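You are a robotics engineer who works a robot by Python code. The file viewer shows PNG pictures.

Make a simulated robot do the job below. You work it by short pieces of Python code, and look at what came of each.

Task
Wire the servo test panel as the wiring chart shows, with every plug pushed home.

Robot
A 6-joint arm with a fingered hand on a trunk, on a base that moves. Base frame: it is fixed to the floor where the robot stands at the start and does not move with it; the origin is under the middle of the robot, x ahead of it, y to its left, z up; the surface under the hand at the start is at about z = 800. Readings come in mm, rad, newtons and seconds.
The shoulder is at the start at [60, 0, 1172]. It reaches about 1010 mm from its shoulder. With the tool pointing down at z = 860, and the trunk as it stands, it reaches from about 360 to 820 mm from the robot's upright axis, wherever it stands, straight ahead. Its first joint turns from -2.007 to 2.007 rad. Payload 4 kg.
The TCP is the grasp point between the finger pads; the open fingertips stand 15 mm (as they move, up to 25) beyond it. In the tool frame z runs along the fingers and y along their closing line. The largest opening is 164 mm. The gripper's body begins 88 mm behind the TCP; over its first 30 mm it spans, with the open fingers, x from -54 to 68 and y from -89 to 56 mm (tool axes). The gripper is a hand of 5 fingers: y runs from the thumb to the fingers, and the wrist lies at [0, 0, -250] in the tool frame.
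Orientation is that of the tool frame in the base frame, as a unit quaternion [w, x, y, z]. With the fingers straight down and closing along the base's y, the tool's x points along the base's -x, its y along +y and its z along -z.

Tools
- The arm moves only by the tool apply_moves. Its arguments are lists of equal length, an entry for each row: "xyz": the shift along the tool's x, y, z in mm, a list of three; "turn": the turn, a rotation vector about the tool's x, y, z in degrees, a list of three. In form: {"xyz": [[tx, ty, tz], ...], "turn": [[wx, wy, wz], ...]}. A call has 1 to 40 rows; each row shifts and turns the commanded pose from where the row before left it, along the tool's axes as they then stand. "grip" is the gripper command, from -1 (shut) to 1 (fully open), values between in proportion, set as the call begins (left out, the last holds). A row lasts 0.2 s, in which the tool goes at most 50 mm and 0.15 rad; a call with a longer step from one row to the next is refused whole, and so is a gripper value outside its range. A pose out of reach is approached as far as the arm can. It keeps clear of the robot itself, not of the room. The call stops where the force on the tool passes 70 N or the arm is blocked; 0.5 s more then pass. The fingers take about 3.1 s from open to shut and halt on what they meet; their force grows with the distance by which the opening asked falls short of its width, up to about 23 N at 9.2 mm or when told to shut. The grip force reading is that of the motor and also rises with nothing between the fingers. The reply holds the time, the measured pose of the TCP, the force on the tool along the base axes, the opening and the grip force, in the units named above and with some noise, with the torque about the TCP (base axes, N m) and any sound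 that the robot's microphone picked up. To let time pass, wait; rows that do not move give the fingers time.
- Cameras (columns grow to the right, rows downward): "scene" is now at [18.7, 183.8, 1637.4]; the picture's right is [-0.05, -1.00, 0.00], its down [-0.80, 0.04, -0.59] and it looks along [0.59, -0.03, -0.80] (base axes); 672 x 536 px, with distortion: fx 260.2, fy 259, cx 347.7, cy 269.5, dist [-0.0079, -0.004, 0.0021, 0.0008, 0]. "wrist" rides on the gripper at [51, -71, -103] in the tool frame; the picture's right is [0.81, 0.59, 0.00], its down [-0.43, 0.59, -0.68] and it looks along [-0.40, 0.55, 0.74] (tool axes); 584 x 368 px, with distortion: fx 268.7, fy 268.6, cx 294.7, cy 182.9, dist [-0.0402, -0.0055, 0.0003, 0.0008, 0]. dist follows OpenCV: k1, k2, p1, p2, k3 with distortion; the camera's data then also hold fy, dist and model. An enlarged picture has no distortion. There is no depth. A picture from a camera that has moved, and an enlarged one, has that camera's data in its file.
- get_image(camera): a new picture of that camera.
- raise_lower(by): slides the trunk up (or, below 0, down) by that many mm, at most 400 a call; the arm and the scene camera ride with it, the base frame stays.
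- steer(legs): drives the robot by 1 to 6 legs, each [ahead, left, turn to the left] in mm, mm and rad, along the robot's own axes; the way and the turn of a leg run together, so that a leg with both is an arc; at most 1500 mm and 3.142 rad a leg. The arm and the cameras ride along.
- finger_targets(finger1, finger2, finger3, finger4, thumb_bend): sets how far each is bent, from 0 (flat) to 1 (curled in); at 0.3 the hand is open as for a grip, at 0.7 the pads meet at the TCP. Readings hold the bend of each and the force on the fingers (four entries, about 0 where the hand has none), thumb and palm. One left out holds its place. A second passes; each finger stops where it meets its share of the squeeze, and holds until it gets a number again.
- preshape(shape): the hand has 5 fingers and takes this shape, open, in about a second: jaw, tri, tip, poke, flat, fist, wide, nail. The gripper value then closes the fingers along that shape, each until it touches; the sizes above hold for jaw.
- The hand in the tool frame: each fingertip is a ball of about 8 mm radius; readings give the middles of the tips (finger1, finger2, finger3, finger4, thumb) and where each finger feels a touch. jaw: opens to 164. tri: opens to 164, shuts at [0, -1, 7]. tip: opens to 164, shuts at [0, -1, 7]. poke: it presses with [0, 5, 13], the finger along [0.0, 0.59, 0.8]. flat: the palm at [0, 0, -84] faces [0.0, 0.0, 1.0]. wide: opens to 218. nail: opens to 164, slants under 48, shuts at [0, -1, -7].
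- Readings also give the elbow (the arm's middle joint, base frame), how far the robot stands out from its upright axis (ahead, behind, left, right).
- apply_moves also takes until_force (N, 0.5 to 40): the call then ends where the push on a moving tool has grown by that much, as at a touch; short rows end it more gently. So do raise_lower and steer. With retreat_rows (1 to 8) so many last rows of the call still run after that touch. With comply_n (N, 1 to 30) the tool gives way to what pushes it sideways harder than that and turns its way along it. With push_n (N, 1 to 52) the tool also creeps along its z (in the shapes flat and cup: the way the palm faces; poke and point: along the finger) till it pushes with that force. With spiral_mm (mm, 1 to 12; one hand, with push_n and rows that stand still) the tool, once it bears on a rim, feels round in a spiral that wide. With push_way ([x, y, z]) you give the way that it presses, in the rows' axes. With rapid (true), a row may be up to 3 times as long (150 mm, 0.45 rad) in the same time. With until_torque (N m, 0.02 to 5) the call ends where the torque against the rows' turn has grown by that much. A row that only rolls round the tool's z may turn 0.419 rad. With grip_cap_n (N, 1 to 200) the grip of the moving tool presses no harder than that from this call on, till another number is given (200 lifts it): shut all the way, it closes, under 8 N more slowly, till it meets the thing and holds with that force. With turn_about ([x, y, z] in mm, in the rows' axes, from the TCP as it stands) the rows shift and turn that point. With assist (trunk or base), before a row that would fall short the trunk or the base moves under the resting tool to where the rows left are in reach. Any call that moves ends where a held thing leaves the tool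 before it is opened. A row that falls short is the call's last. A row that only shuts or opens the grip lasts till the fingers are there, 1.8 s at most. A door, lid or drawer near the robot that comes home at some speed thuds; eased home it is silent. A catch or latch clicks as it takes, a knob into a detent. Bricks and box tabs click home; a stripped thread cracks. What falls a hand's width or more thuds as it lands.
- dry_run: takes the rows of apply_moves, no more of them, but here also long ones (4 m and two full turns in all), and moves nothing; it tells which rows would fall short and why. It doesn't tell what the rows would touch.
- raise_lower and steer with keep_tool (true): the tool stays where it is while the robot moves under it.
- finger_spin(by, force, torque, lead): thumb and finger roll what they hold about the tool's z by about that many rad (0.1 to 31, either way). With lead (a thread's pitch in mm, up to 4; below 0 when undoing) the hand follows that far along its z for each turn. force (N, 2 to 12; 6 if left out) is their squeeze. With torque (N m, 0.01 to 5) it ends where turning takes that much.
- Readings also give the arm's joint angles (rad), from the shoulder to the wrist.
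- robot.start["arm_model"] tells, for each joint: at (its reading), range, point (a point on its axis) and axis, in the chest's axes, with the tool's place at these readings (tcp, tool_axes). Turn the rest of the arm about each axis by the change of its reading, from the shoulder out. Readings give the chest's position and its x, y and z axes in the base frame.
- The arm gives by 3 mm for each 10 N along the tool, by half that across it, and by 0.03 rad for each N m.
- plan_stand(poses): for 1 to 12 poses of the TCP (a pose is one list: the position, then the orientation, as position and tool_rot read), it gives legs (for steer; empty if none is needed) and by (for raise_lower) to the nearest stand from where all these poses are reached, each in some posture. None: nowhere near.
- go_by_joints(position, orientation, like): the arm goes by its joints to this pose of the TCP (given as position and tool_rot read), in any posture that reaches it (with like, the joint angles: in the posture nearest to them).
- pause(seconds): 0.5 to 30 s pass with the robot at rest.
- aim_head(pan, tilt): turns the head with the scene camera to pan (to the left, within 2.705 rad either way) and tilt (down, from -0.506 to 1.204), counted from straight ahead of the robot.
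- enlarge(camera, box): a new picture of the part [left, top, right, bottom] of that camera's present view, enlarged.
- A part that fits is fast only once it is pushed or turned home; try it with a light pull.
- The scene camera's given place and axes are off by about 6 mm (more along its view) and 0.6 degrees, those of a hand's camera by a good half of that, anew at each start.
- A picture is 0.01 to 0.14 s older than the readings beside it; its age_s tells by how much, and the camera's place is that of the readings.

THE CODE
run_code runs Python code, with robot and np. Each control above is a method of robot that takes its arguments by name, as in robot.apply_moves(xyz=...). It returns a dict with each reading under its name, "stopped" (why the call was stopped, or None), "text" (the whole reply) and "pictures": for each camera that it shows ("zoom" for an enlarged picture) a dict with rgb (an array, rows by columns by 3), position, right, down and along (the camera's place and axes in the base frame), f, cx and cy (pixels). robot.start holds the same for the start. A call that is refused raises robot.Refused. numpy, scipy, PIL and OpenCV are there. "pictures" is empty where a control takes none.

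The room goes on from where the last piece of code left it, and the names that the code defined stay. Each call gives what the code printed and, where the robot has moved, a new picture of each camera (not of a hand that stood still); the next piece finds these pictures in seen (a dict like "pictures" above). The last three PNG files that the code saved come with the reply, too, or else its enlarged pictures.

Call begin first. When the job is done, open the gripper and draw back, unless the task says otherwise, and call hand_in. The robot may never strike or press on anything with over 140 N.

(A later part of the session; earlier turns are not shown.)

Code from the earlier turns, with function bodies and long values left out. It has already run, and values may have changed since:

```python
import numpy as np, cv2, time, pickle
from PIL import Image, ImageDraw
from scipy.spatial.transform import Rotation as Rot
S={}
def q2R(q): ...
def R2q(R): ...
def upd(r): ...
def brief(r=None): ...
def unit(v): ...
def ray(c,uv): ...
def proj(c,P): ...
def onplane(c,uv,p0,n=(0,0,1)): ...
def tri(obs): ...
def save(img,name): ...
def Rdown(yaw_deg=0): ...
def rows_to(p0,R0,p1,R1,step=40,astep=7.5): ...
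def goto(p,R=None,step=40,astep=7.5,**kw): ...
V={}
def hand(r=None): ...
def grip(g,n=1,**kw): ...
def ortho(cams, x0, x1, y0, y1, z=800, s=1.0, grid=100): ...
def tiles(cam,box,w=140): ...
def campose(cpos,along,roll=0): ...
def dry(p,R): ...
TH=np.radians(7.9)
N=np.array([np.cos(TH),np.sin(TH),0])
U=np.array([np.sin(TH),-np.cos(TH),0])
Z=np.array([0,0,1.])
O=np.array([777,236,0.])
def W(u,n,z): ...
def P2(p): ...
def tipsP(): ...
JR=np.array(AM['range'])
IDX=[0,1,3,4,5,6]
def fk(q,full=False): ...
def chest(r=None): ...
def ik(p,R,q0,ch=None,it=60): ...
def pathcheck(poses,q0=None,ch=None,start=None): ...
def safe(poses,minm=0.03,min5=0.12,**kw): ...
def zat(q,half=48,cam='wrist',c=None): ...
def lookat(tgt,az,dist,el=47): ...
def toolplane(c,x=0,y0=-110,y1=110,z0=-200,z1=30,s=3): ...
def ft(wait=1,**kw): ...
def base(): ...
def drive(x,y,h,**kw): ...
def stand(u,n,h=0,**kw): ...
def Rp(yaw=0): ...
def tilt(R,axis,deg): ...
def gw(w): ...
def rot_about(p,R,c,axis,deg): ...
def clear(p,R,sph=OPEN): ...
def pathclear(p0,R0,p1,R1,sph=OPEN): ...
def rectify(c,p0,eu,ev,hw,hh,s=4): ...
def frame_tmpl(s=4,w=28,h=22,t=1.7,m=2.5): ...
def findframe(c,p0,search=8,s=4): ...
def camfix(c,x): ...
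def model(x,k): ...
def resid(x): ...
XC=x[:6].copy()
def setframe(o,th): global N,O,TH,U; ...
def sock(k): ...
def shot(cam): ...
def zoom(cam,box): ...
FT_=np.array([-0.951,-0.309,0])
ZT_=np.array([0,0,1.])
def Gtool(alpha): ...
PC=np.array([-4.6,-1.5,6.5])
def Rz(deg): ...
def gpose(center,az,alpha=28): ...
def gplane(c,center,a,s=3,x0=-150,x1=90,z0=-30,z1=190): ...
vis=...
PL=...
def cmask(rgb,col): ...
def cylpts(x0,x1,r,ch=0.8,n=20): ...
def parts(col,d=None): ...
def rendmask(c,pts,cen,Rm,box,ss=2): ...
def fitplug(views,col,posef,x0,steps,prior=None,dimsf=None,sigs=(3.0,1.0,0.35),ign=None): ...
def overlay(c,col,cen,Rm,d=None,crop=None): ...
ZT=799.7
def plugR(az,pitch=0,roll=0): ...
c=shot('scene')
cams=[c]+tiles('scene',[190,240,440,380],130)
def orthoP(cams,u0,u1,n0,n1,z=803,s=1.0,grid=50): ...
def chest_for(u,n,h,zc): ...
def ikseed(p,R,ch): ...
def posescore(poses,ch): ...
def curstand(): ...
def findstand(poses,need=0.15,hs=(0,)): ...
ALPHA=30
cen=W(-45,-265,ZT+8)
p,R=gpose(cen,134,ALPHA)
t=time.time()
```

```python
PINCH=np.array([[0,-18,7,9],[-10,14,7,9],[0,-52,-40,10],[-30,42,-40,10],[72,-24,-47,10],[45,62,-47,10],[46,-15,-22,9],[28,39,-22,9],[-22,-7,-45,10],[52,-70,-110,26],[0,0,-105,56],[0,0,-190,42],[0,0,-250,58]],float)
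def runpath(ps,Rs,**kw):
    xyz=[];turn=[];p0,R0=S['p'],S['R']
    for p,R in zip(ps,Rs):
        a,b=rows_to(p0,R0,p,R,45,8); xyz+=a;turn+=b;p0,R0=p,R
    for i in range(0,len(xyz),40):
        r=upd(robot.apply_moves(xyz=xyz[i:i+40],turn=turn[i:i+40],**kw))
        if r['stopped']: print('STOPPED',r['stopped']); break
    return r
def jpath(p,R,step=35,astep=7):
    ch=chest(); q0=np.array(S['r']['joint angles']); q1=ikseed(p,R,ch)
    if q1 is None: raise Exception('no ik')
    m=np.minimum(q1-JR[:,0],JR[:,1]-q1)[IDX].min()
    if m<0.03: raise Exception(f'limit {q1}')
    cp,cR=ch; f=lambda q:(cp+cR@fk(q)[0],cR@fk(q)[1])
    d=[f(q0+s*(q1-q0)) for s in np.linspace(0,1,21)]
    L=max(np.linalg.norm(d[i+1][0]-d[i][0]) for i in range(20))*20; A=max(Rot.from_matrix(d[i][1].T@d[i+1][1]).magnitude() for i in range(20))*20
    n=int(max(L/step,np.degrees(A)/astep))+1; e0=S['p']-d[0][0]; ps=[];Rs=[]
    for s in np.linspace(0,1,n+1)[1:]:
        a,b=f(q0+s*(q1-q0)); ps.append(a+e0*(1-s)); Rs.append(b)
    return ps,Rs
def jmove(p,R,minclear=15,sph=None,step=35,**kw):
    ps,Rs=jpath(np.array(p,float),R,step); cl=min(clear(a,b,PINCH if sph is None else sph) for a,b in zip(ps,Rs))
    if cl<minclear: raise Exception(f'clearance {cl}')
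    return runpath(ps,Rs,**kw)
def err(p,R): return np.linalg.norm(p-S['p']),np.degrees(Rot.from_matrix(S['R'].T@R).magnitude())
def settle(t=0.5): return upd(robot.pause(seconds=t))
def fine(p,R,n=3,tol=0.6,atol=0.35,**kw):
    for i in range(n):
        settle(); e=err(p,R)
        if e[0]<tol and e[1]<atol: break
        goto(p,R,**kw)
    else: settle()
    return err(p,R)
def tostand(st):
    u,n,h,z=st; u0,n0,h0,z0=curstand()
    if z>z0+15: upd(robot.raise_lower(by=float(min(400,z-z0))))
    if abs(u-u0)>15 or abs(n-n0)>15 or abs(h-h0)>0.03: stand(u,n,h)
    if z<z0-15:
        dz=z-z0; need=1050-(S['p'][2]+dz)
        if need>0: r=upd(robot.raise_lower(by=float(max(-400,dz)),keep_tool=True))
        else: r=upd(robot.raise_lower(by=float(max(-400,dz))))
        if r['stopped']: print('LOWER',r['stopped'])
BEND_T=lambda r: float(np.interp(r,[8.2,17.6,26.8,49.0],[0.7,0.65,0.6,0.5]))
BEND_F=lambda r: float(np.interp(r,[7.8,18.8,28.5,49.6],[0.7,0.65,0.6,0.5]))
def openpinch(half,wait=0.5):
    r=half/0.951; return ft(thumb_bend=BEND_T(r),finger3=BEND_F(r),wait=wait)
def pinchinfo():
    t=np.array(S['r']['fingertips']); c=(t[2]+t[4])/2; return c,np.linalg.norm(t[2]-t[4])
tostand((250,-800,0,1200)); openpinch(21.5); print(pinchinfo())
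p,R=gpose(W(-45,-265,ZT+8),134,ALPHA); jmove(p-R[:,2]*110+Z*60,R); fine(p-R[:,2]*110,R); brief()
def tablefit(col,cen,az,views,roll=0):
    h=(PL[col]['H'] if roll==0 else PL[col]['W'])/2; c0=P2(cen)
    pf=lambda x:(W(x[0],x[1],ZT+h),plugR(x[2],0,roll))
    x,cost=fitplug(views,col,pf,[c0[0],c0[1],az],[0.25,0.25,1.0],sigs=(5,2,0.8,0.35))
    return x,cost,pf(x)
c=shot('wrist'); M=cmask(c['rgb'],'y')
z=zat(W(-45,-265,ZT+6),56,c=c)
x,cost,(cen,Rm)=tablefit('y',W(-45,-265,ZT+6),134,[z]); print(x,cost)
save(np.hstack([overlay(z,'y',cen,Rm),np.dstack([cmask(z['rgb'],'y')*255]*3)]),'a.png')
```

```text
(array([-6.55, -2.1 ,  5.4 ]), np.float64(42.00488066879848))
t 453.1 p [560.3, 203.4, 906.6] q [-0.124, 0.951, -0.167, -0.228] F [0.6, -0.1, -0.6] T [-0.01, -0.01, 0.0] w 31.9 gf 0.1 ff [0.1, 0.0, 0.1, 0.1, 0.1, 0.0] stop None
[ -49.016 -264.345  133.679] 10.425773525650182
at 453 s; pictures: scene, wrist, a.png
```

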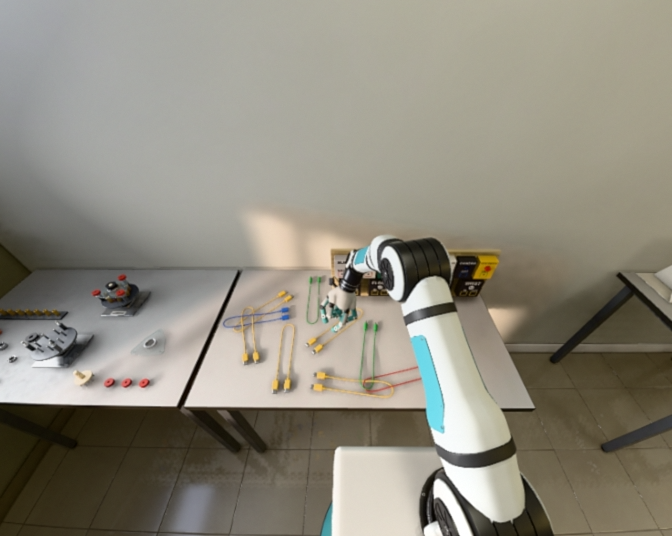

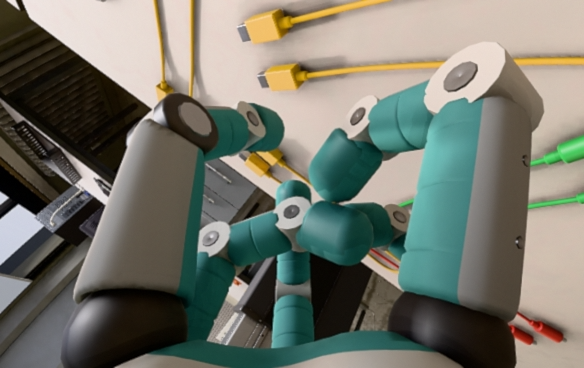

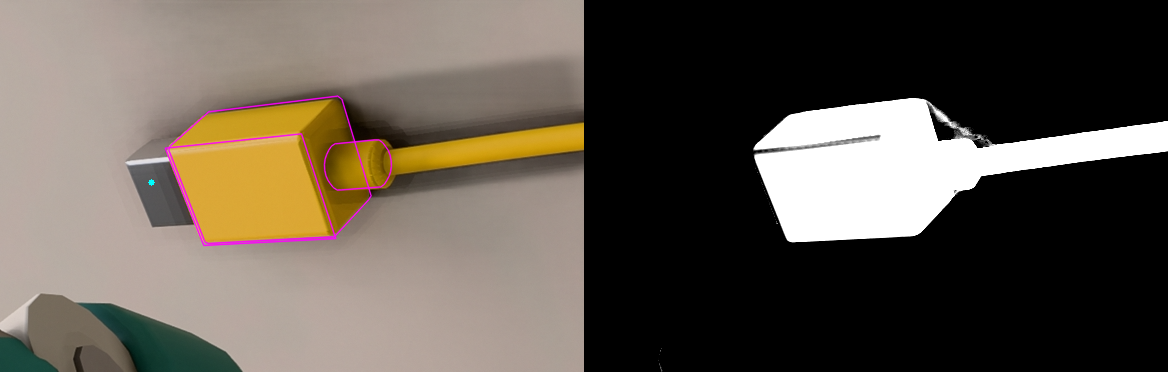

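```python
def dimfit(col,z,cen,az):
    c0=P2(cen); d0=PL[col]
    x,cost,_=tablefit(col,cen,az,[z])
    if d0['kind']=='box': df=lambda x:dict(d0,L=x[3],W=x[4],H=x[5]); x0=list(x)+[d0['L'],d0['W'],d0['H']]
    else: df=lambda x:dict(d0,L=x[3],W=x[4],H=x[4]); x0=list(x)+[d0['L'],d0['W']]
    pf=lambda x:(W(x[0],x[1],ZT+df(x)['H']/2),plugR(x[2]))
    x,cost=fitplug([z],col,pf,x0,[.25,.25,1]+[.3]*(len(x0)-3),dimsf=df,sigs=(0.8,0.35,0.3)); return x,cost,overlay(z,col,*pf(x),df(x))
ims=[]
x,cost,im=dimfit('y',z,cen,134); print(x,cost)
for nm,col,uv,az in [('y_side','y',(307,133),134),('y_front','y',(235,160),134),('b_side','b',(300,270),-80),('b_front','b',(160,200),-80),('g_side','g',(287,238),-5)]:
    zz=camfix(V[nm],XC); x,cost,im=dimfit(col,zz,onplane(zz,uv,ZT+6),az); print(nm,x,cost); ims.append(im)
save(np.vstack([np.hstack(ims[1:3]),np.hstack(ims[3:5])]),'a.png')
```

```text
[ -49.011 -264.322  133.692   27.728   16.57    12.936] 9.343089933550505
y_side [ -53.182 -259.943  132.478   29.251   26.727    2.075] 17.759647746748524
y_front [ -46.329 -260.12   133.465   24.235   17.062   11.151] 29.496990731023185
b_side [-206.854  -84.611  -73.453   28.052   16.895   12.48 ] 2.8927901903812767
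b_front [-211.787  -86.373  -73.296   27.644   17.457    8.534] 10.295096722675632
g_side [ 168.565 -169.692   -7.107   28.346   12.677] 1.9594689438048567
at 453 s; pictures: a.png
```

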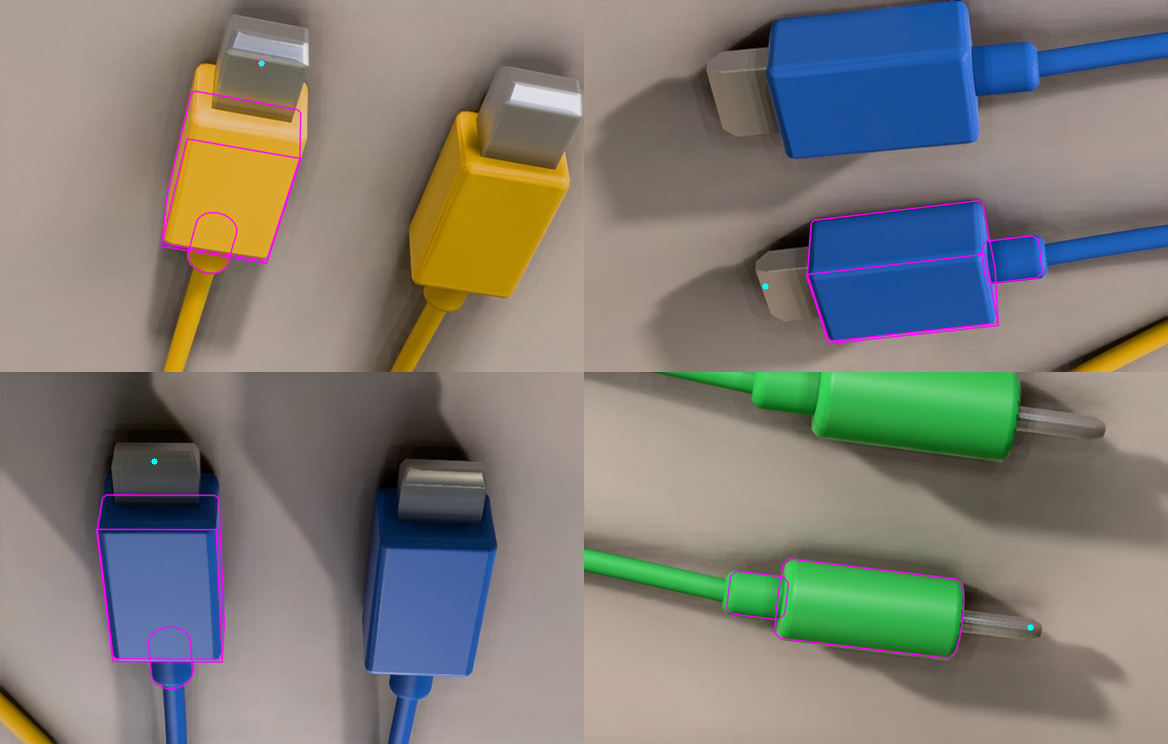

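```python
PL['y'].update(L=28.,W=16.8,H=13.);PL['b'].update(L=28.,W=16.8,H=12.8,tip=10.);PL['g'].update(L=28.,W=12.8,H=12.8,tip=13.5);PL['r'].update(L=28.,W=12.8,H=12.8)
x,cost,(cen,Rm)=tablefit('y',cen,134,[z]); print(x,cost)
gc=np.r_[(cen-Rm[:,0]*4.5)[:2],ZT+8.5]
p,R=gpose(gc,x[2],ALPHA)
goto(p+Z*40-R[:,2]*10,R); print(fine(p+Z*18,R))
r=goto(p-Z*3,R,step=1.0,until_force=2.5); settle(); brief(); print('pinch z',(S['p']+S['R']@PC)[2], S['p']-p); print(P2(S['p']+np.array(S['r']['fingertips'])@S['R'].T))
za=zoom('wrist',[220,90,380,190])
```

```text
[ -48.94  -264.249  133.922] 10.122615031342388
(np.float64(0.5735054510475482), np.float64(0.17359539928533985))
t 462.2 p [522.2, 240.7, 811.7] q [-0.118, 0.951, -0.17, -0.228] F [1.3, 0.8, 2.6] T [-0.04, 0.06, 0.03] w 31.9 gf 1.0 ff [0.0, 0.1, 2.9, 0.1, 0.0, 0.1] stop None
pinch z 808.4591255683246 [1.215 0.069 0.29 ]
[[ -26.932 -218.246  828.855]
 [  -4.591 -241.532  827.68 ]
 [ -29.136 -275.328  809.533]
 [ -11.469 -226.484  843.237]
 [ -61.017 -245.651  811.121]]
at 462 s; pictures: scene, wrist, 431_zoom.png
```

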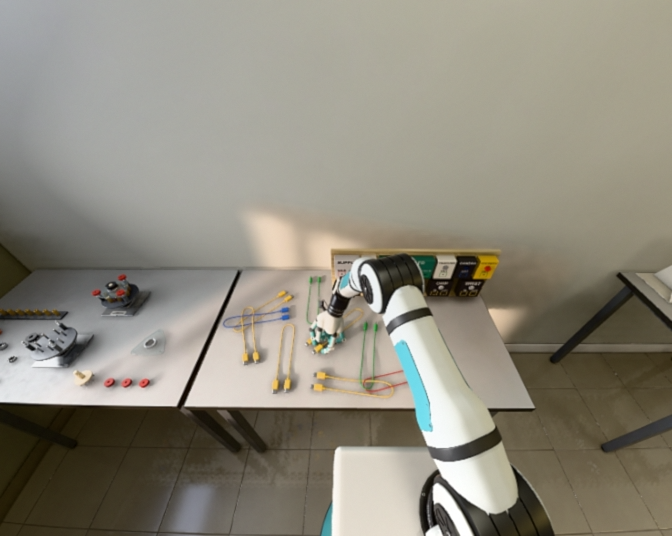

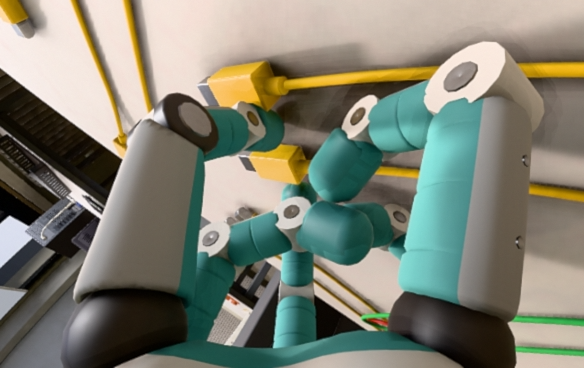

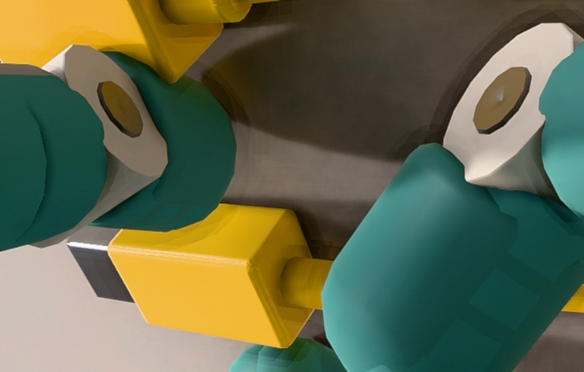

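```python
goto(S['p']+Z*0.6)
r=ft(thumb_bend=0.73,finger3=0.73,wait=1); brief(); hand(); print(pinchinfo())
za=zoom('wrist',[220,110,340,186])
r=goto(S['p']+Z*30,step=5); settle(1); brief(); hand()
zb=zoom('wrist',[220,110,340,186])
save(np.hstack([za['rgb'],zb['rgb']]),'a.png')
```

```text
t 465.2 p [524.9, 241.5, 816.8] q [-0.118, 0.951, -0.17, -0.229] F [2.1, 2.2, 9.1] T [-0.08, 0.2, 0.02] w 28.3 gf 14.6 ff [0.0, 0.0, 16.4, 0.0, 12.6, 0.0] stop None
fingers w 28.3 bend [0.75, 0.75, 0.58, 1.0, 0.8] tips [[25.9, -9.5, -32.3], [16.6, 21.4, -31.1], [-16.1, 23.1, 13.2], [18.5, 5.7, -47.4], [-0.7, 1.8, 0.9]]
(array([-8.4 , 12.45,  7.05]), np.float64(29.01964851613472))
t 467.8 p [521.3, 239.2, 834.6] q [-0.119, 0.951, -0.17, -0.228] F [1.1, -0.1, 0.2] T [-0.01, 0.0, -0.02] w 28.3 gf 0.0 ff [0.0, 0.0, 0.0, 0.0, 0.0, 0.0] stop None
fingers w 28.3 bend [0.75, 0.75, 0.65, 1.0, 0.75] tips [[25.9, -9.5, -32.3], [16.6, 21.4, -31.1], [-5.1, 14.7, 10.3], [18.5, 5.7, -47.4], [-0.7, -0.7, 1.9]]
at 468 s; pictures: scene, wrist, a.png
```

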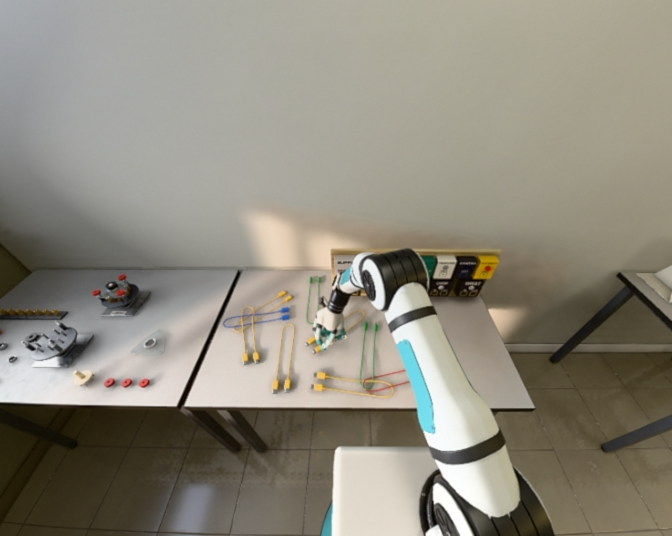

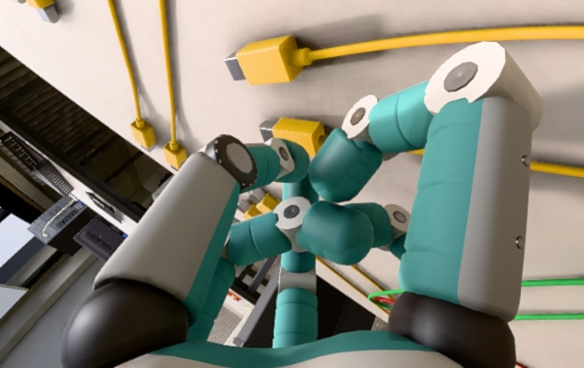

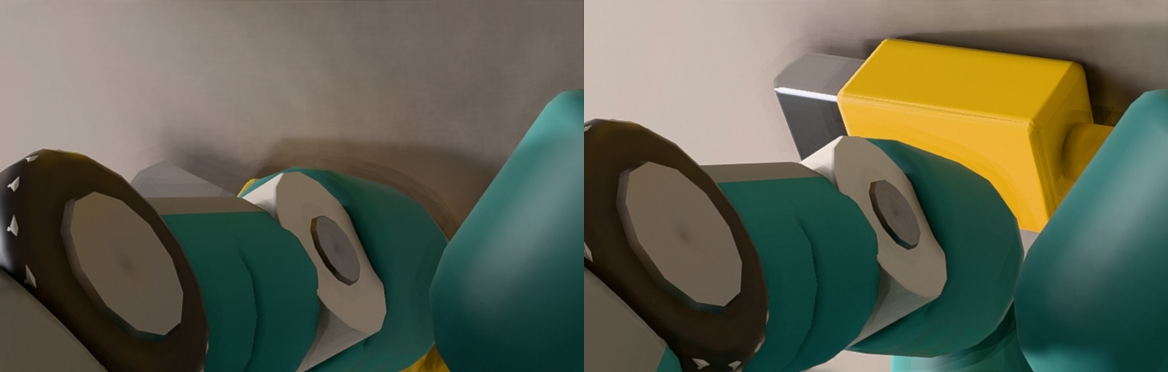

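```python
openpinch(21.5); print(pinchinfo())
vs=[]
R0=S['R'].copy(); p0=p.copy()
for off in [-R0[:,2]*110, -R0[:,2]*110+Rm[:,0]*50+Z*10, -R0[:,2]*130-Rm[:,0]*40+Rm[:,1]*60]:
    goto(p0+off,R0); settle(1); c=shot('wrist'); vs.append(zat(cen,56,c=c))
x,cost,(cen,Rm)=tablefit('y',cen,134,vs[:1]); print(x,cost)
pf=lambda x:(W(x[0],x[1],x[3]),plugR(x[2]))
x2,cost=fitplug(vs,'y',pf,list(x)+[ZT+6.5],[.25,.25,1,.25]); print(x2,cost)
save(np.hstack([overlay(v,'y',*pf(x2))[40:330,120:480] for v in vs]),'a.png')
```

```text
(array([-6.1, -1.9,  6. ]), np.float64(41.508071504226734))
[ -47.514 -264.444  127.981] 16.387126808160804
[ -47.421 -263.966  127.74   805.348] 91.08010062569821
at 475 s; pictures: scene, wrist, a.png
```

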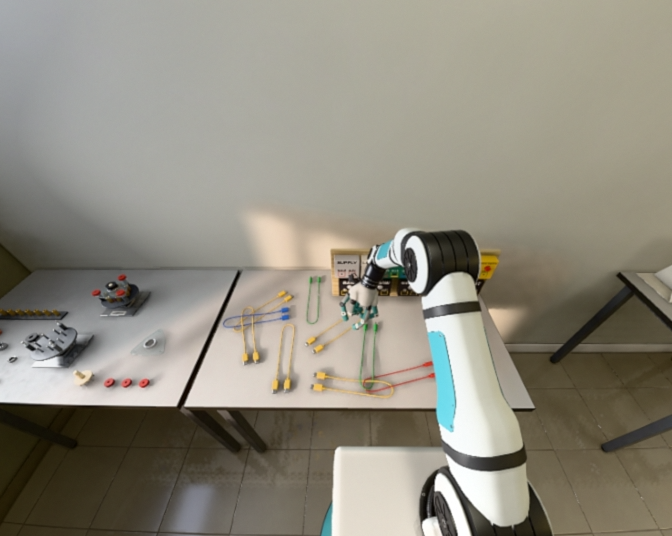

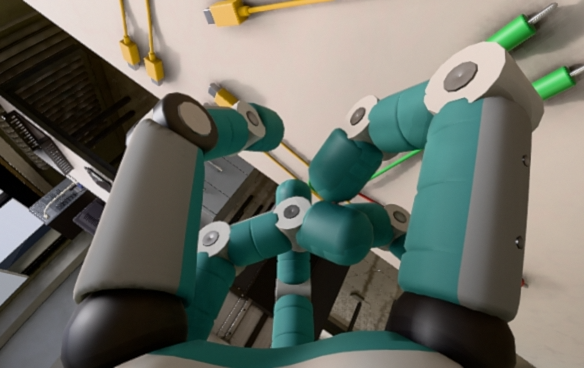

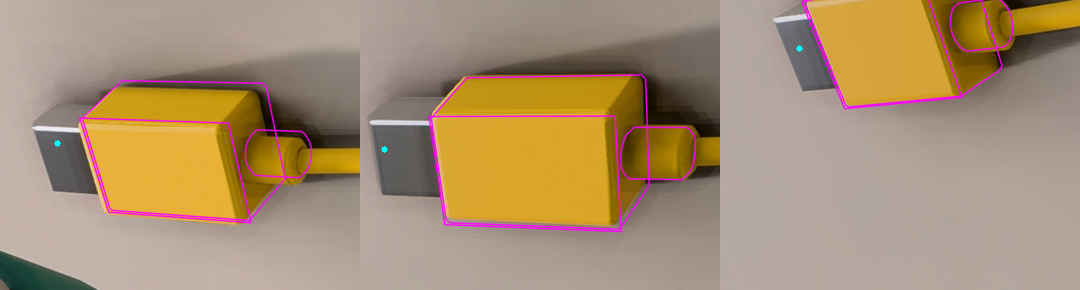

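```python
def touchdown(d=12,f=1.5,step=0.7):
    r=goto(S['p']-Z*d,step=step,until_force=f); settle(0.6); return r
p,R=gpose(W(400,-200,ZT+120),0,0); jmove(p,R)
for al in [0,15,30]:
    p,R=gpose(W(400,-200,ZT+16),0,al); goto(p+Z*20,R); fine(p,R)
    touchdown(); r=S['r']; tz=(S['p']+np.array(r['fingertips'])@S['R'].T)[:,2]
    print(al,'pinch z',(S['p']+S['R']@PC)[2].round(2),'tips z',tz[[2,4]],r['ft_force'],r['finger forces'])
    if al==30: print(r['text'][:900])
    goto(S['p']+Z*20)
```

```text
0 pinch z 809.48 tips z [809.907 810.438] [0.0, -0.3, 1.7] [0.1, 0.0, 1.8, 0.0, 0.0, 0.0]
15 pinch z 810.0 tips z [810.808 811.443] [0.6, 0.3, 0.0] [0.1, 0.1, 0.1, 0.1, 0.1, 0.0]
30 pinch z 819.57 tips z [819.325 821.344] [0.2, 0.8, -0.6] [0.0, 0.0, 0.0, 0.0, 0.0, 0.1]
time: 511.3
position: [634.6, -186.7, 824.1]
tool_rot: [0.167, -0.219, 0.961, -0.021]
ft_force: [0.2, 0.8, -0.6]
mean force: [0.11, 0.0, -0.3]
wrist_torque: [-0.02, -0.02, -0.01]
width: 31.9
grip_force: 0.0
shape: fingers
bend: [0.75, 0.75, 0.63, 1.0, 0.63]
finger forces: [0.0, 0.0, 0.0, 0.0, 0.0, 0.1]
fingertips: [[25.9, -9.5, -32.3], [16.6, 21.4, -31.1], [-12.9, 18.5, 7.1], [18.5, 5.7, -47.4], [0.1, -21.7, 5.5]]
joint angles: [0.304, 0.803, 0.0, 1.934, 0.867, 0.115, -3.035]
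elbow: [357.3, -160.1, 1416.6]
trunk travel left (down, up): [-729.0, 261.0]
robot x, y, heading: [24.1, -120.1, 0.138]
stands out: [627.0, 347.0, 308.0, 308.0]
chest position: [23.7, -125.2, 1200.1]
chest axes: [[0.9905, 0.1377, -0.0017], [-0.1377, 0.9905, -0.0002], [0.0016, 0.0005, 1.0]]
head pan, tilt: [0.002, 0.75]
at 513 s; pictures: scene, wrist
```

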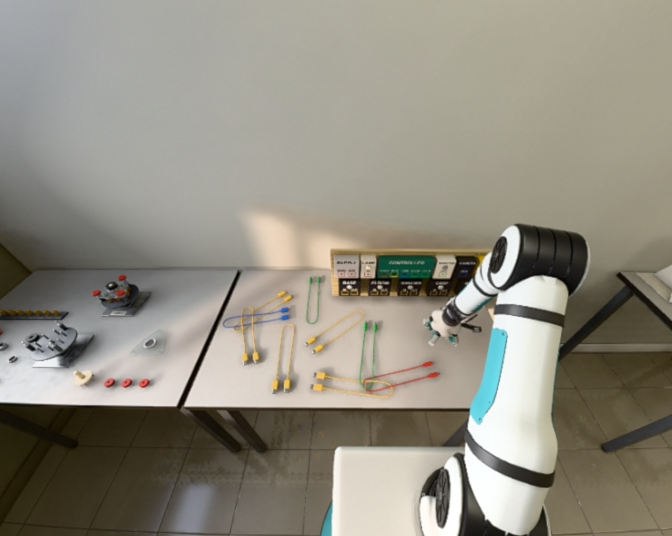

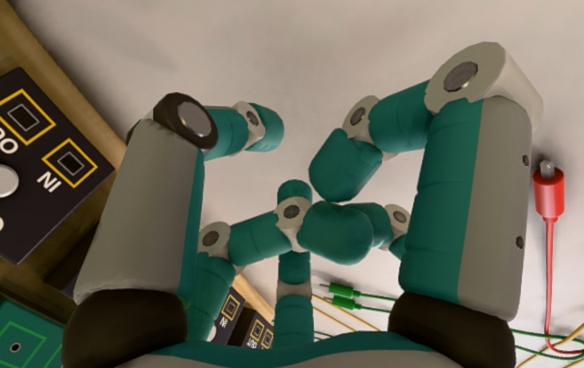

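```python
p,R=gpose(W(400,-200,ZT+130),0,10); goto(S['p']+Z*40); goto(p,R); print(S['r']['joint angles'])
def gpose(center,az,alpha=30,roll=0,pitch=0):
    R=plugR(az,pitch,roll)@Gtool(alpha).T
    return np.array(center)-R@PC,R
def tipz(): return (S['p']+np.array(S['r']['fingertips'])@S['R'].T)[[4,2],2]
p,R=gpose(np.r_[cen[:2],ZT+9],128,ALPHA,roll=2)
jmove(p-R[:,2]*110+Z*40,R); fine(p-R[:,2]*110,R)
z=zat(cen,56); x,cost,(cen,Rm)=tablefit('y',cen,128,[z]); print(x,cost)
gc=np.r_[(cen-Rm[:,0]*4.5)[:2],ZT+9]
p,R=gpose(gc,x[2],ALPHA,roll=2)
goto(p+Z*40-R[:,2]*10,R); print(fine(p+Z*12,R))
touchdown(16,2.5); brief(); print(tipz(),S['p']-p)
ims=[]
for half in [18.5,17,15.5,14]:
    openpinch(half); r=S['r']; print(half,r['fingertips'][4],r['fingertips'][2],r['finger forces'],r['ft_force'],tipz(),pinchinfo()[1].round(1))
    ims.append(zoom('wrist',[220,110,340,200])['rgb'][::2,::2])
save(np.hstack(ims),'a.png')
```

```text
[0.293, 0.588, 0.0, 1.868, 0.108, 0.524, -2.267]
[ -47.002 -263.571  127.777] 15.021719230641809
(np.float64(1.0601368971670266), np.float64(0.40759473897368487))
t 535.7 p [520.9, 238.9, 811.5] q [-0.119, 0.94, -0.22, -0.232] F [-0.6, -0.2, 0.2] T [0.04, 0.01, 0.01] w 28.8 gf 0.0 ff [0.1, 0.0, 0.0, 0.0, 0.1, 0.1] stop None
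[812.253 810.548] [-0.264  0.977 -0.408]
18.5 [0.2, -15.1, 2.9] [-11.6, 18.6, 6.4] [0.0, 0.1, 1.2, 0.0, 0.0, 0.1] [0.5, 0.5, 0.8] [811.833 810.475] 35.9
17 [-0.1, -17.1, 4.0] [-15.4, 8.7, 7.0] [0.1, 0.0, 1.5, 0.1, 1.3, 0.1] [0.2, 0.4, 0.7] [810.678 812.381] 30.1
15.5 [-0.1, -9.7, 0.4] [-11.5, 16.5, 7.7] [0.0, 0.0, 8.4, 0.0, 4.2, 0.0] [0.9, 0.0, 4.6] [814.474 810.6  ] 29.5
14 [0.2, -7.4, -0.5] [-11.1, 16.7, 8.0] [0.0, 0.0, 15.3, 0.1, 10.4, 0.0] [1.2, 2.4, 5.1] [815.126 810.421] 27.9
at 543 s; pictures: scene, wrist, a.png
```

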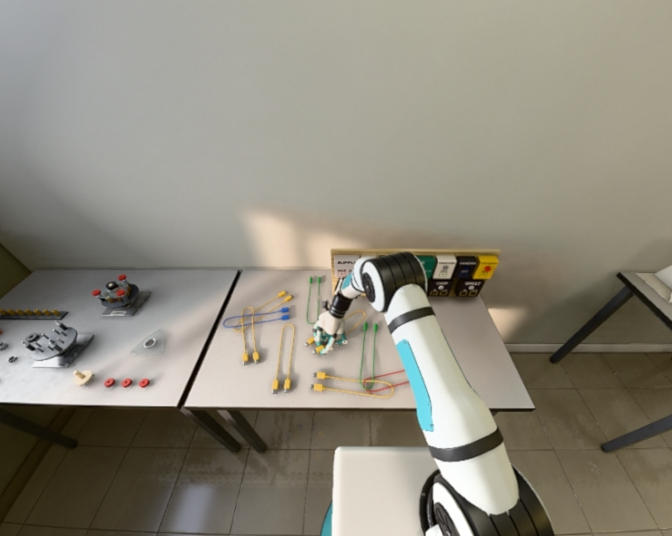

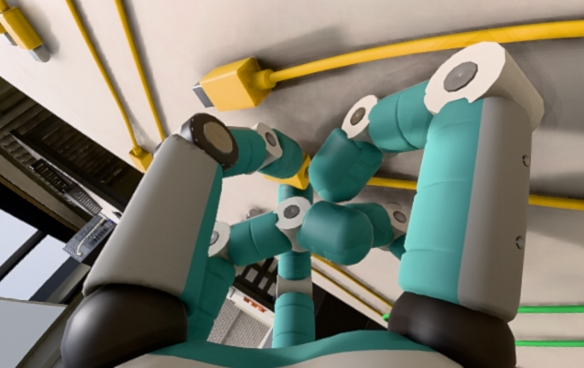

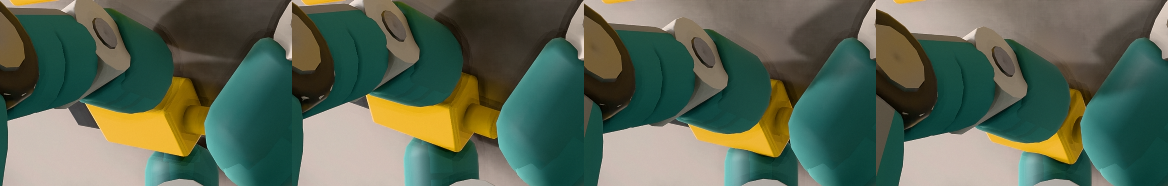

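```python
goto(S['p']+Z*12,step=3); settle(1); brief(); hand()
za=zoom('wrist',[200,100,360,200])
print(S['r']['text'])
```

```text
t 544.9 p [521.4, 239.7, 824.5] q [-0.118, 0.94, -0.22, -0.231] F [0.5, 0.5, -0.3] T [0.01, -0.02, -0.01] w 24.9 gf 3.4 ff [0.1, 0.1, 3.6, 0.0, 3.5, 0.1] stop None
fingers w 24.9 bend [0.75, 0.75, 0.63, 1.0, 0.67] tips [[25.9, -9.5, -32.3], [16.6, 21.4, -31.1], [-11.3, 18.7, 8.4], [18.5, 5.7, -47.4], [0.2, -7.7, -1.2]]
time: 544.9
position: [521.4, 239.7, 824.5]
tool_rot: [-0.118, 0.94, -0.22, -0.231]
ft_force: [0.5, 0.5, -0.3]
mean force: [-0.07, -0.03, -0.14]
wrist_torque: [0.01, -0.02, -0.01]
width: 24.9
grip_force: 3.4
shape: fingers
bend: [0.75, 0.75, 0.63, 1.0, 0.67]
finger forces: [0.1, 0.1, 3.6, 0.0, 3.5, 0.1]
fingertips: [[25.9, -9.5, -32.3], [16.6, 21.4, -31.1], [-11.3, 18.7, 8.4], [18.5, 5.7, -47.4], [0.2, -7.7, -1.2]]
touch: [-, -, [-8.2, 12.8, 6.0], -, [-4.3, -2.8, 4.1]]
joint angles: [-0.333, 1.051, 0.0, 1.449, 0.606, 0.955, 2.066]
elbow: [370.4, 32.0, 1341.2]
trunk travel left (down, up): [-729.0, 261.0]
robot x, y, heading: [24.1, -120.1, 0.138]
stands out: [691.0, 347.0, 332.0, 308.0]
chest position: [23.7, -121.9, 1199.9]
chest axes: [[0.9905, 0.1377, -0.002], [-0.1377, 0.9905, -0.0017], [0.0018, 0.002, 1.0]]
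head pan, tilt: [0.002, 0.75]
at 545 s; pictures: scene, wrist, 528_zoom.png
```

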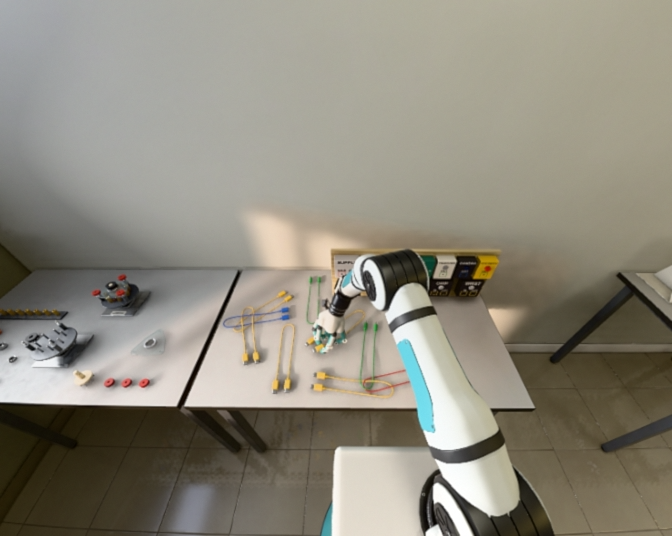

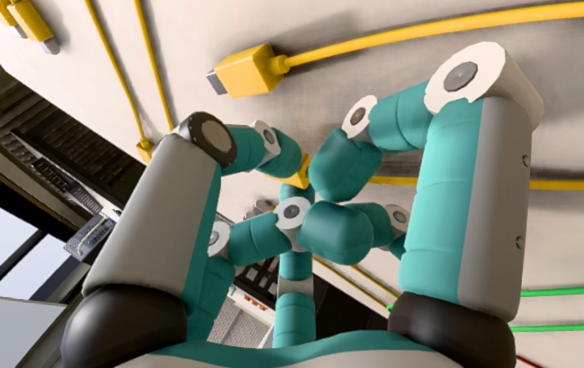

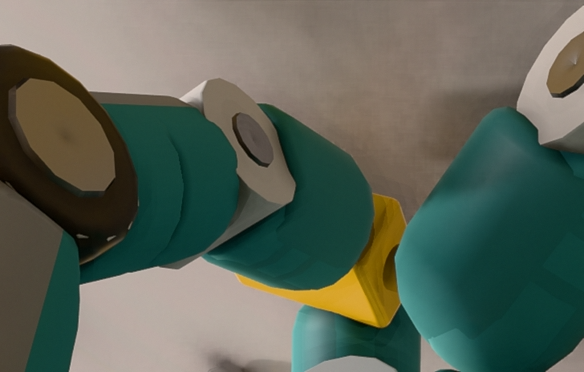

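```python
goto(S['p']-Z*10,step=2,until_force=3); openpinch(21.5); goto(S['p']+Z*60,step=10)
def fs(): r=S['r']; return f"T {r['fingertips'][4]} F3 {r['fingertips'][2]} b {r['bend'][4]},{r['bend'][2]} ff {r['finger forces'][4]},{r['finger forces'][2]} gf {r['grip_force']}"
settle(1); print(fs())
for half in [18.5,17,15.5,14,12,10,8,6,4]:
    r=half/0.951; bt=0.7+(8.2-r)/190 if r<8.2 else BEND_T(r); bf=0.7+(7.8-r)/220 if r<7.8 else BEND_F(r)
    ft(thumb_bend=bt,finger3=bf,wait=0.7); print(half,round(bt,3),round(bf,3),fs())
openpinch(21.5,1.5); print(fs())
```

```text
T [0.4, -17.8, 0.6] F3 [-12.7, 18.1, 7.3] b 0.63,0.63 ff 0.1,0.0 gf 0.0
18.5 0.64 0.647 T [-0.4, -14.7, 2.7] F3 [-12.0, 16.4, 6.9] b 0.65,0.64 ff 0.0,0.1 gf 0.1
17 0.649 0.654 T [-0.4, -14.9, 2.8] F3 [-10.4, 15.4, 6.3] b 0.65,0.65 ff 0.0,0.0 gf 0.0
15.5 0.657 0.661 T [0.1, -16.8, 4.3] F3 [-9.6, 13.3, 6.6] b 0.66,0.66 ff 0.0,0.1 gf 0.1
14 0.665 0.669 T [-0.4, -14.0, 5.5] F3 [-9.6, 13.3, 6.6] b 0.68,0.66 ff 0.0,0.1 gf 0.1
12 0.676 0.678 T [0.8, -11.2, 5.4] F3 [-7.5, 10.9, 7.7] b 0.69,0.67 ff 0.0,0.0 gf 0.2
10 0.688 0.688 T [0.1, -10.3, 5.1] F3 [-6.8, 10.5, 7.3] b 0.7,0.68 ff 0.0,0.0 gf 0.0
8 0.699 0.697 T [0.1, -8.0, 5.2] F3 [-6.0, 7.4, 7.1] b 0.7,0.69 ff 0.0,0.1 gf 0.0
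6 0.71 0.707 T [0.5, -4.8, 5.2] F3 [-5.6, 8.1, 6.6] b 0.72,0.69 ff 0.0,0.0 gf 0.0
4 0.721 0.716 T [0.4, -3.6, 4.3] F3 [-4.2, 6.3, 6.6] b 0.71,0.69 ff 0.0,0.0 gf 0.0
T [0.2, -21.2, 3.8] F3 [-13.3, 17.8, 6.0] b 0.63,0.63 ff 0.0,0.0 gf 0.1
at 568 s; pictures: scene, wrist
```

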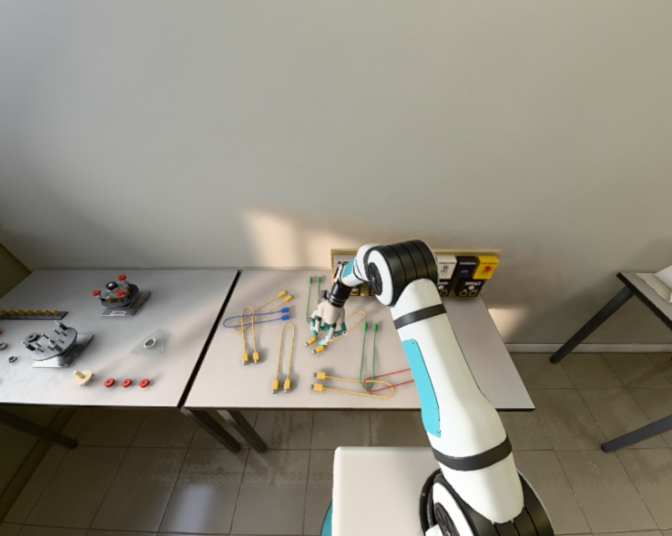

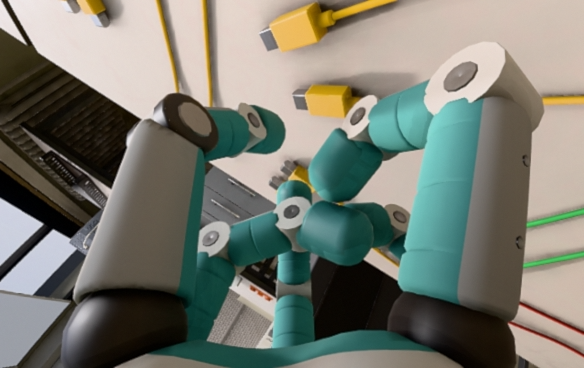

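```python
def pregrasp(half=21.5):
    ft(thumb_bend=0.54,finger3=0.55,wait=0.5); openpinch(half,0.8)
def locate(col,cen,az,roll=0,show=True,dist=110,alpha=None,R=None):
    p,R=gpose(np.r_[cen[:2],ZT+9],az,alpha or ALPHA); safe([(p-R[:,2]*dist,R)]); settle(0.8)
    z=zat(cen,56); x,cost,(cen,Rm)=tablefit(col,cen,az,[z],roll); S['ov']=overlay(z,col,cen,Rm)
    return x,cost,cen,Rm
x,cost,cen,Rm=locate('y',cen,135); print(x,cost); pregrasp(); print(fs())
gc=np.r_[(cen-Rm[:,0]*4.5)[:2],ZT+9]
p,R=gpose(gc,x[2],ALPHA,roll=2)
goto(p+Z*40-R[:,2]*10,R); print(fine(p+Z*8,R))
touchdown(14,2.5); brief(); print(tipz(),S['p']-p)
goto(S['p']+Z*0.8); settle(); print(tipz(),fs())
ims=[S['ov'][::2,::2]]
ims.append(zoom('wrist',[220,110,340,186])['rgb'][::2,::2])
ft(thumb_bend=0.675,finger3=0.69,wait=1); print(tipz(),fs(),S['r']['ft_force'],S['r'].get('touch'))
ims.append(zoom('wrist',[220,110,340,186])['rgb'][::2,::2])
goto(S['p']+Z*15,step=3); settle(1);  print(tipz(),fs(),S['r']['ft_force'],S['r'].get('touch'))
ims.append(zoom('wrist',[220,110,340,186])['rgb'][::2,::2])
save(np.hstack(ims),'a.png')
```

```text
[ -44.726 -266.583  123.418] 16.102638054986485
T [-0.3, -22.1, 5.0] F3 [-13.3, 17.9, 6.1] b 0.63,0.63 ff 0.0,0.0 gf 0.0
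(np.float64(1.769783757760691), np.float64(0.3767650592849783))
t 582.2 p [517.5, 234.7, 811.9] q [-0.129, 0.93, -0.26, -0.226] F [-0.3, -0.6, 1.0] T [0.0, 0.04, 0.03] w 28.1 gf 0.5 ff [0.0, 0.1, 1.3, 0.0, 0.0, 0.1] stop None
[813.4   809.694] [-0.349  0.085 -0.008]
[813.637 811.051] T [0.4, -17.9, 0.9] F3 [-13.1, 19.7, 6.1] b 0.63,0.62 ff 0.0,2.0 gf 0.9
[815.96  809.165] T [0.2, -10.3, 0.9] F3 [-11.5, 15.0, 11.9] b 0.66,0.63 ff 4.7,16.5 gf 10.4 [0.6, -2.1, 12.3] [None, None, [-8.8, 16.3, 17.2], None, [-3.4, -6.2, 6.1]]
[823.246 818.466] T [0.1, -12.0, 6.0] F3 [-1.0, 12.7, 8.6] b 0.69,0.67 ff 0.0,0.0 gf 0.1 [0.0, -0.5, 0.1] None
at 588 s; pictures: scene, wrist, a.png
```

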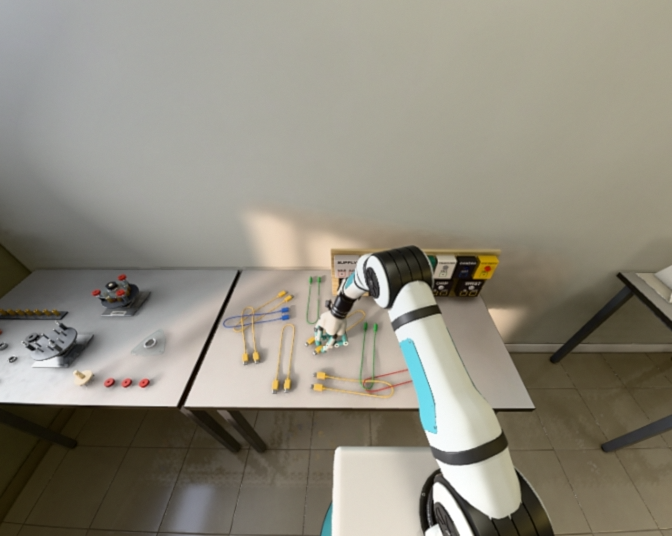

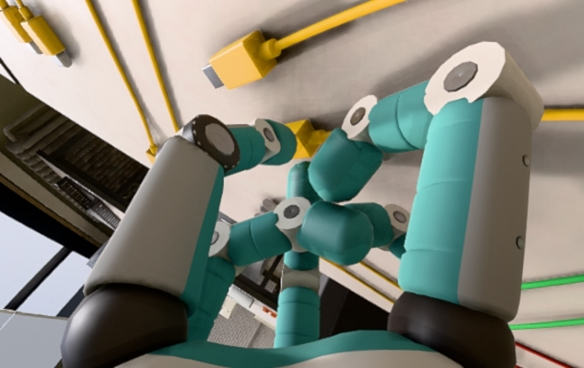

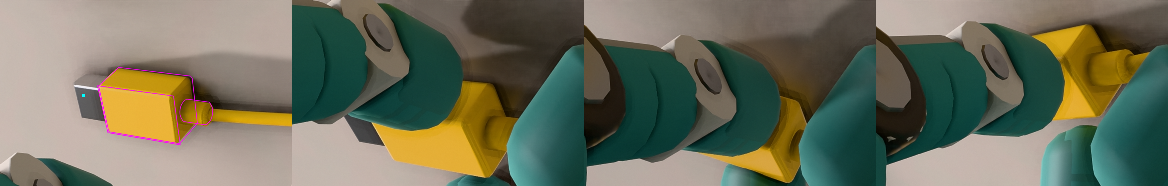

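```python
goto(S['p']+Z*30); pregrasp()
p,R=gpose(W(-95,-325,ZT+17),123,ALPHA,roll=2); safe([(p+Z*30,R),(p,R)]); settle()
def touches():
    t=S['r'].get('touch') or [None]*5
    return [None if t[i] is None else (round(float((S['p']+S['R']@np.array(t[i]))[2]),1),np.round(S['R']@(np.array(t[i])-np.array(S['r']['fingertips'][i]))@np.c_[plugR(123)],1).tolist()) for i in (4,2)]
for i in range(11):
    print(round(S['p'][2],1),tipz().round(1),fs(),S['r']['mean force'][2],touches())
    if S['r']['mean force'][2]>9: break
    goto(S['p']-Z*1.5); settle(0.6)
goto(S['p']+Z*25); settle(); print(fs())
```

```text
820.1 [818.6 818.2] T [-0.1, -22.4, 4.9] F3 [-12.5, 17.7, 6.8] b 0.63,0.63 ff 0.1,0.0 gf 0.0 -0.33 [None, None]
819.2 [817.8 817.3] T [-0.1, -22.4, 4.9] F3 [-12.5, 17.7, 6.8] b 0.63,0.63 ff 0.0,0.1 gf 0.8 1.12 [None, None]
816.8 [815.3 814.9] T [-0.1, -22.4, 4.9] F3 [-12.5, 17.7, 6.8] b 0.63,0.63 ff 0.0,0.0 gf 0.1 -0.05 [None, None]
814.8 [813.3 812.9] T [-0.1, -22.4, 4.9] F3 [-12.5, 17.7, 6.8] b 0.63,0.63 ff 0.0,0.1 gf 0.3 -0.01 [None, None]
813.1 [811.6 811.2] T [-0.1, -22.4, 4.9] F3 [-12.5, 17.7, 6.8] b 0.63,0.63 ff 0.1,0.1 gf 0.0 0.12 [None, None]
812.7 [812.8 810.8] T [0.3, -19.0, 2.4] F3 [-12.5, 17.7, 6.8] b 0.63,0.63 ff 0.0,0.3 gf 0.7 0.6 [None, None]
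811.0 [812.4 809. ] T [-0.5, -18.2, 1.2] F3 [-13.6, 19.0, 7.4] b 0.63,0.62 ff 0.1,3.5 gf 2.1 3.01 [None, (798.5, [1.1, 1.2, -10.5])]
809.9 [809.9 809.5] T [0.7, -18.6, 2.1] F3 [-10.9, 15.5, 4.6] b 0.63,0.66 ff 0.7,4.2 gf 2.3 6.31 [(800.5, [0.4, 0.9, -9.4]), (799.4, [-0.7, -0.5, -10.0])]
809.5 [811.4 808.8] T [-0.5, -19.5, 0.8] F3 [-13.3, 16.7, 6.1] b 0.62,0.64 ff 0.0,9.4 gf 4.4 9.07 [None, (798.6, [0.4, -1.2, -10.1])]
T [0.0, -19.5, 2.1] F3 [-12.5, 19.7, 7.5] b 0.63,0.63 ff 0.1,0.0 gf 0.1
at 606 s; pictures: scene, wrist
```

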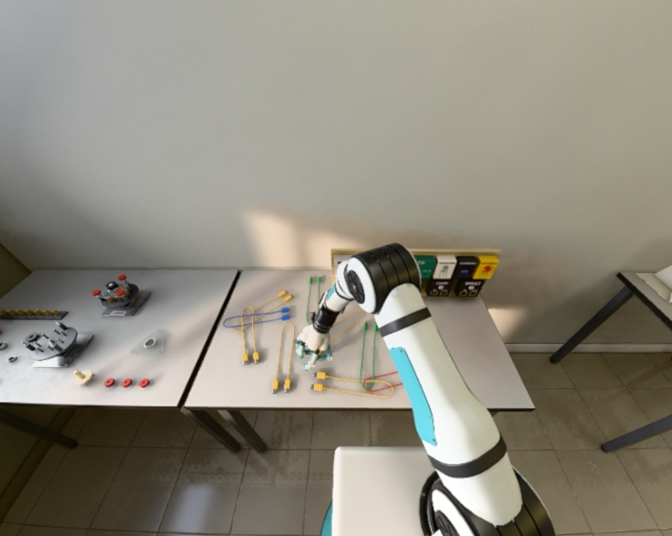

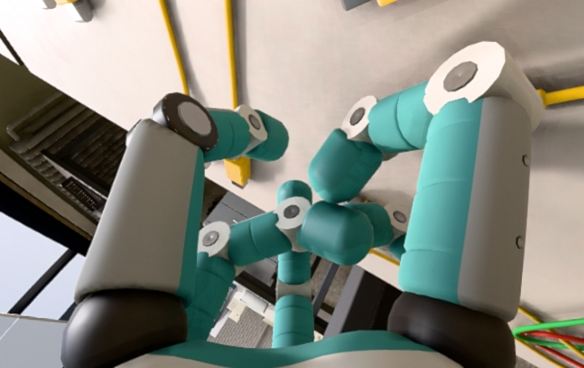

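```python
def npose(center,az,nose='-x',alpha=0):
    """nail/tip tripod: plug axis along tool -x or +x, thumb across; centre between tips at tool (0,-1,-7)"""
    s=-1 if nose=='-x' else 1
    F=np.array([s,0,0.]); a=F*np.cos(np.radians(alpha))+ZT_*np.sin(np.radians(alpha)); up=F*np.sin(np.radians(alpha))-ZT_*np.cos(np.radians(alpha))
    R=plugR(az)@np.c_[a,np.cross(up,a),up].T
    return np.array(center)-R@np.array([0,-1,-7.]),R
p,R=npose(W(-45,-266,ZT+120),123); jmove(p,R)
upd(robot.preshape(shape='nail')); settle(2); grip(gw(27),12); hand()
c=shot('wrist'); z=zat(cen,56,c=c); x,cost,(cen,Rm)=tablefit('y',cen,123,[z]); print(x,cost)
save(overlay(z,'y',cen,Rm),'a.png')
```

```text
Traceback (most recent call last):
  File "code56", line 7, in <module>
    p,R=npose(W(-45,-266,ZT+120),123); jmove(p,R)
                                       ~~~~~^^^^^
  File "code45", line 23, in jmove
    ps,Rs=jpath(np.array(p,float),R,step); cl=min(clear(a,b,PINCH if sph is None else sph) for a,b in zip(ps,Rs))
          ~~~~~^^^^^^^^^^^^^^^^^^^^^^^^^^
  File "code45", line 14, in jpath
    if m<0.03: raise Exception(f'limit {q1}')
               ^^^^^^^^^^^^^^^^^^^^^^^^^^^^^^
Exception: limit [-0.558  0.718  0.     1.699  0.     0.723  3.121]
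at 606 s; pictures: none, as the robot has not moved
```

```python
goto(S['p']+Z*100); tostand((0,-800,0,1200))
p,R=npose(W(-45,-266,ZT+120),123); jmove(p,R)
upd(robot.preshape(shape='nail')); settle(2); grip(gw(27),12); hand()
c=shot('wrist'); z=zat(cen,72,c=c); x,cost,(cen,Rm)=tablefit('y',cen,123,[z]); print(x,cost)
save(overlay(z,'y',cen,Rm),'a.png')
```

```text
nail w 27.1 bend [0.0, 0.7, 0.69, 0.0, 0.57] tips [[112.5, -36.3, -11.2], [13.5, 18.4, -8.4], [-13.3, 16.4, -6.8], [-111.3, -35.5, -11.3], [0.2, -22.2, -6.6]]
[ -40.273 -268.597  136.217] 10.386757167589689
at 620 s; pictures: scene, wrist, a.png
```

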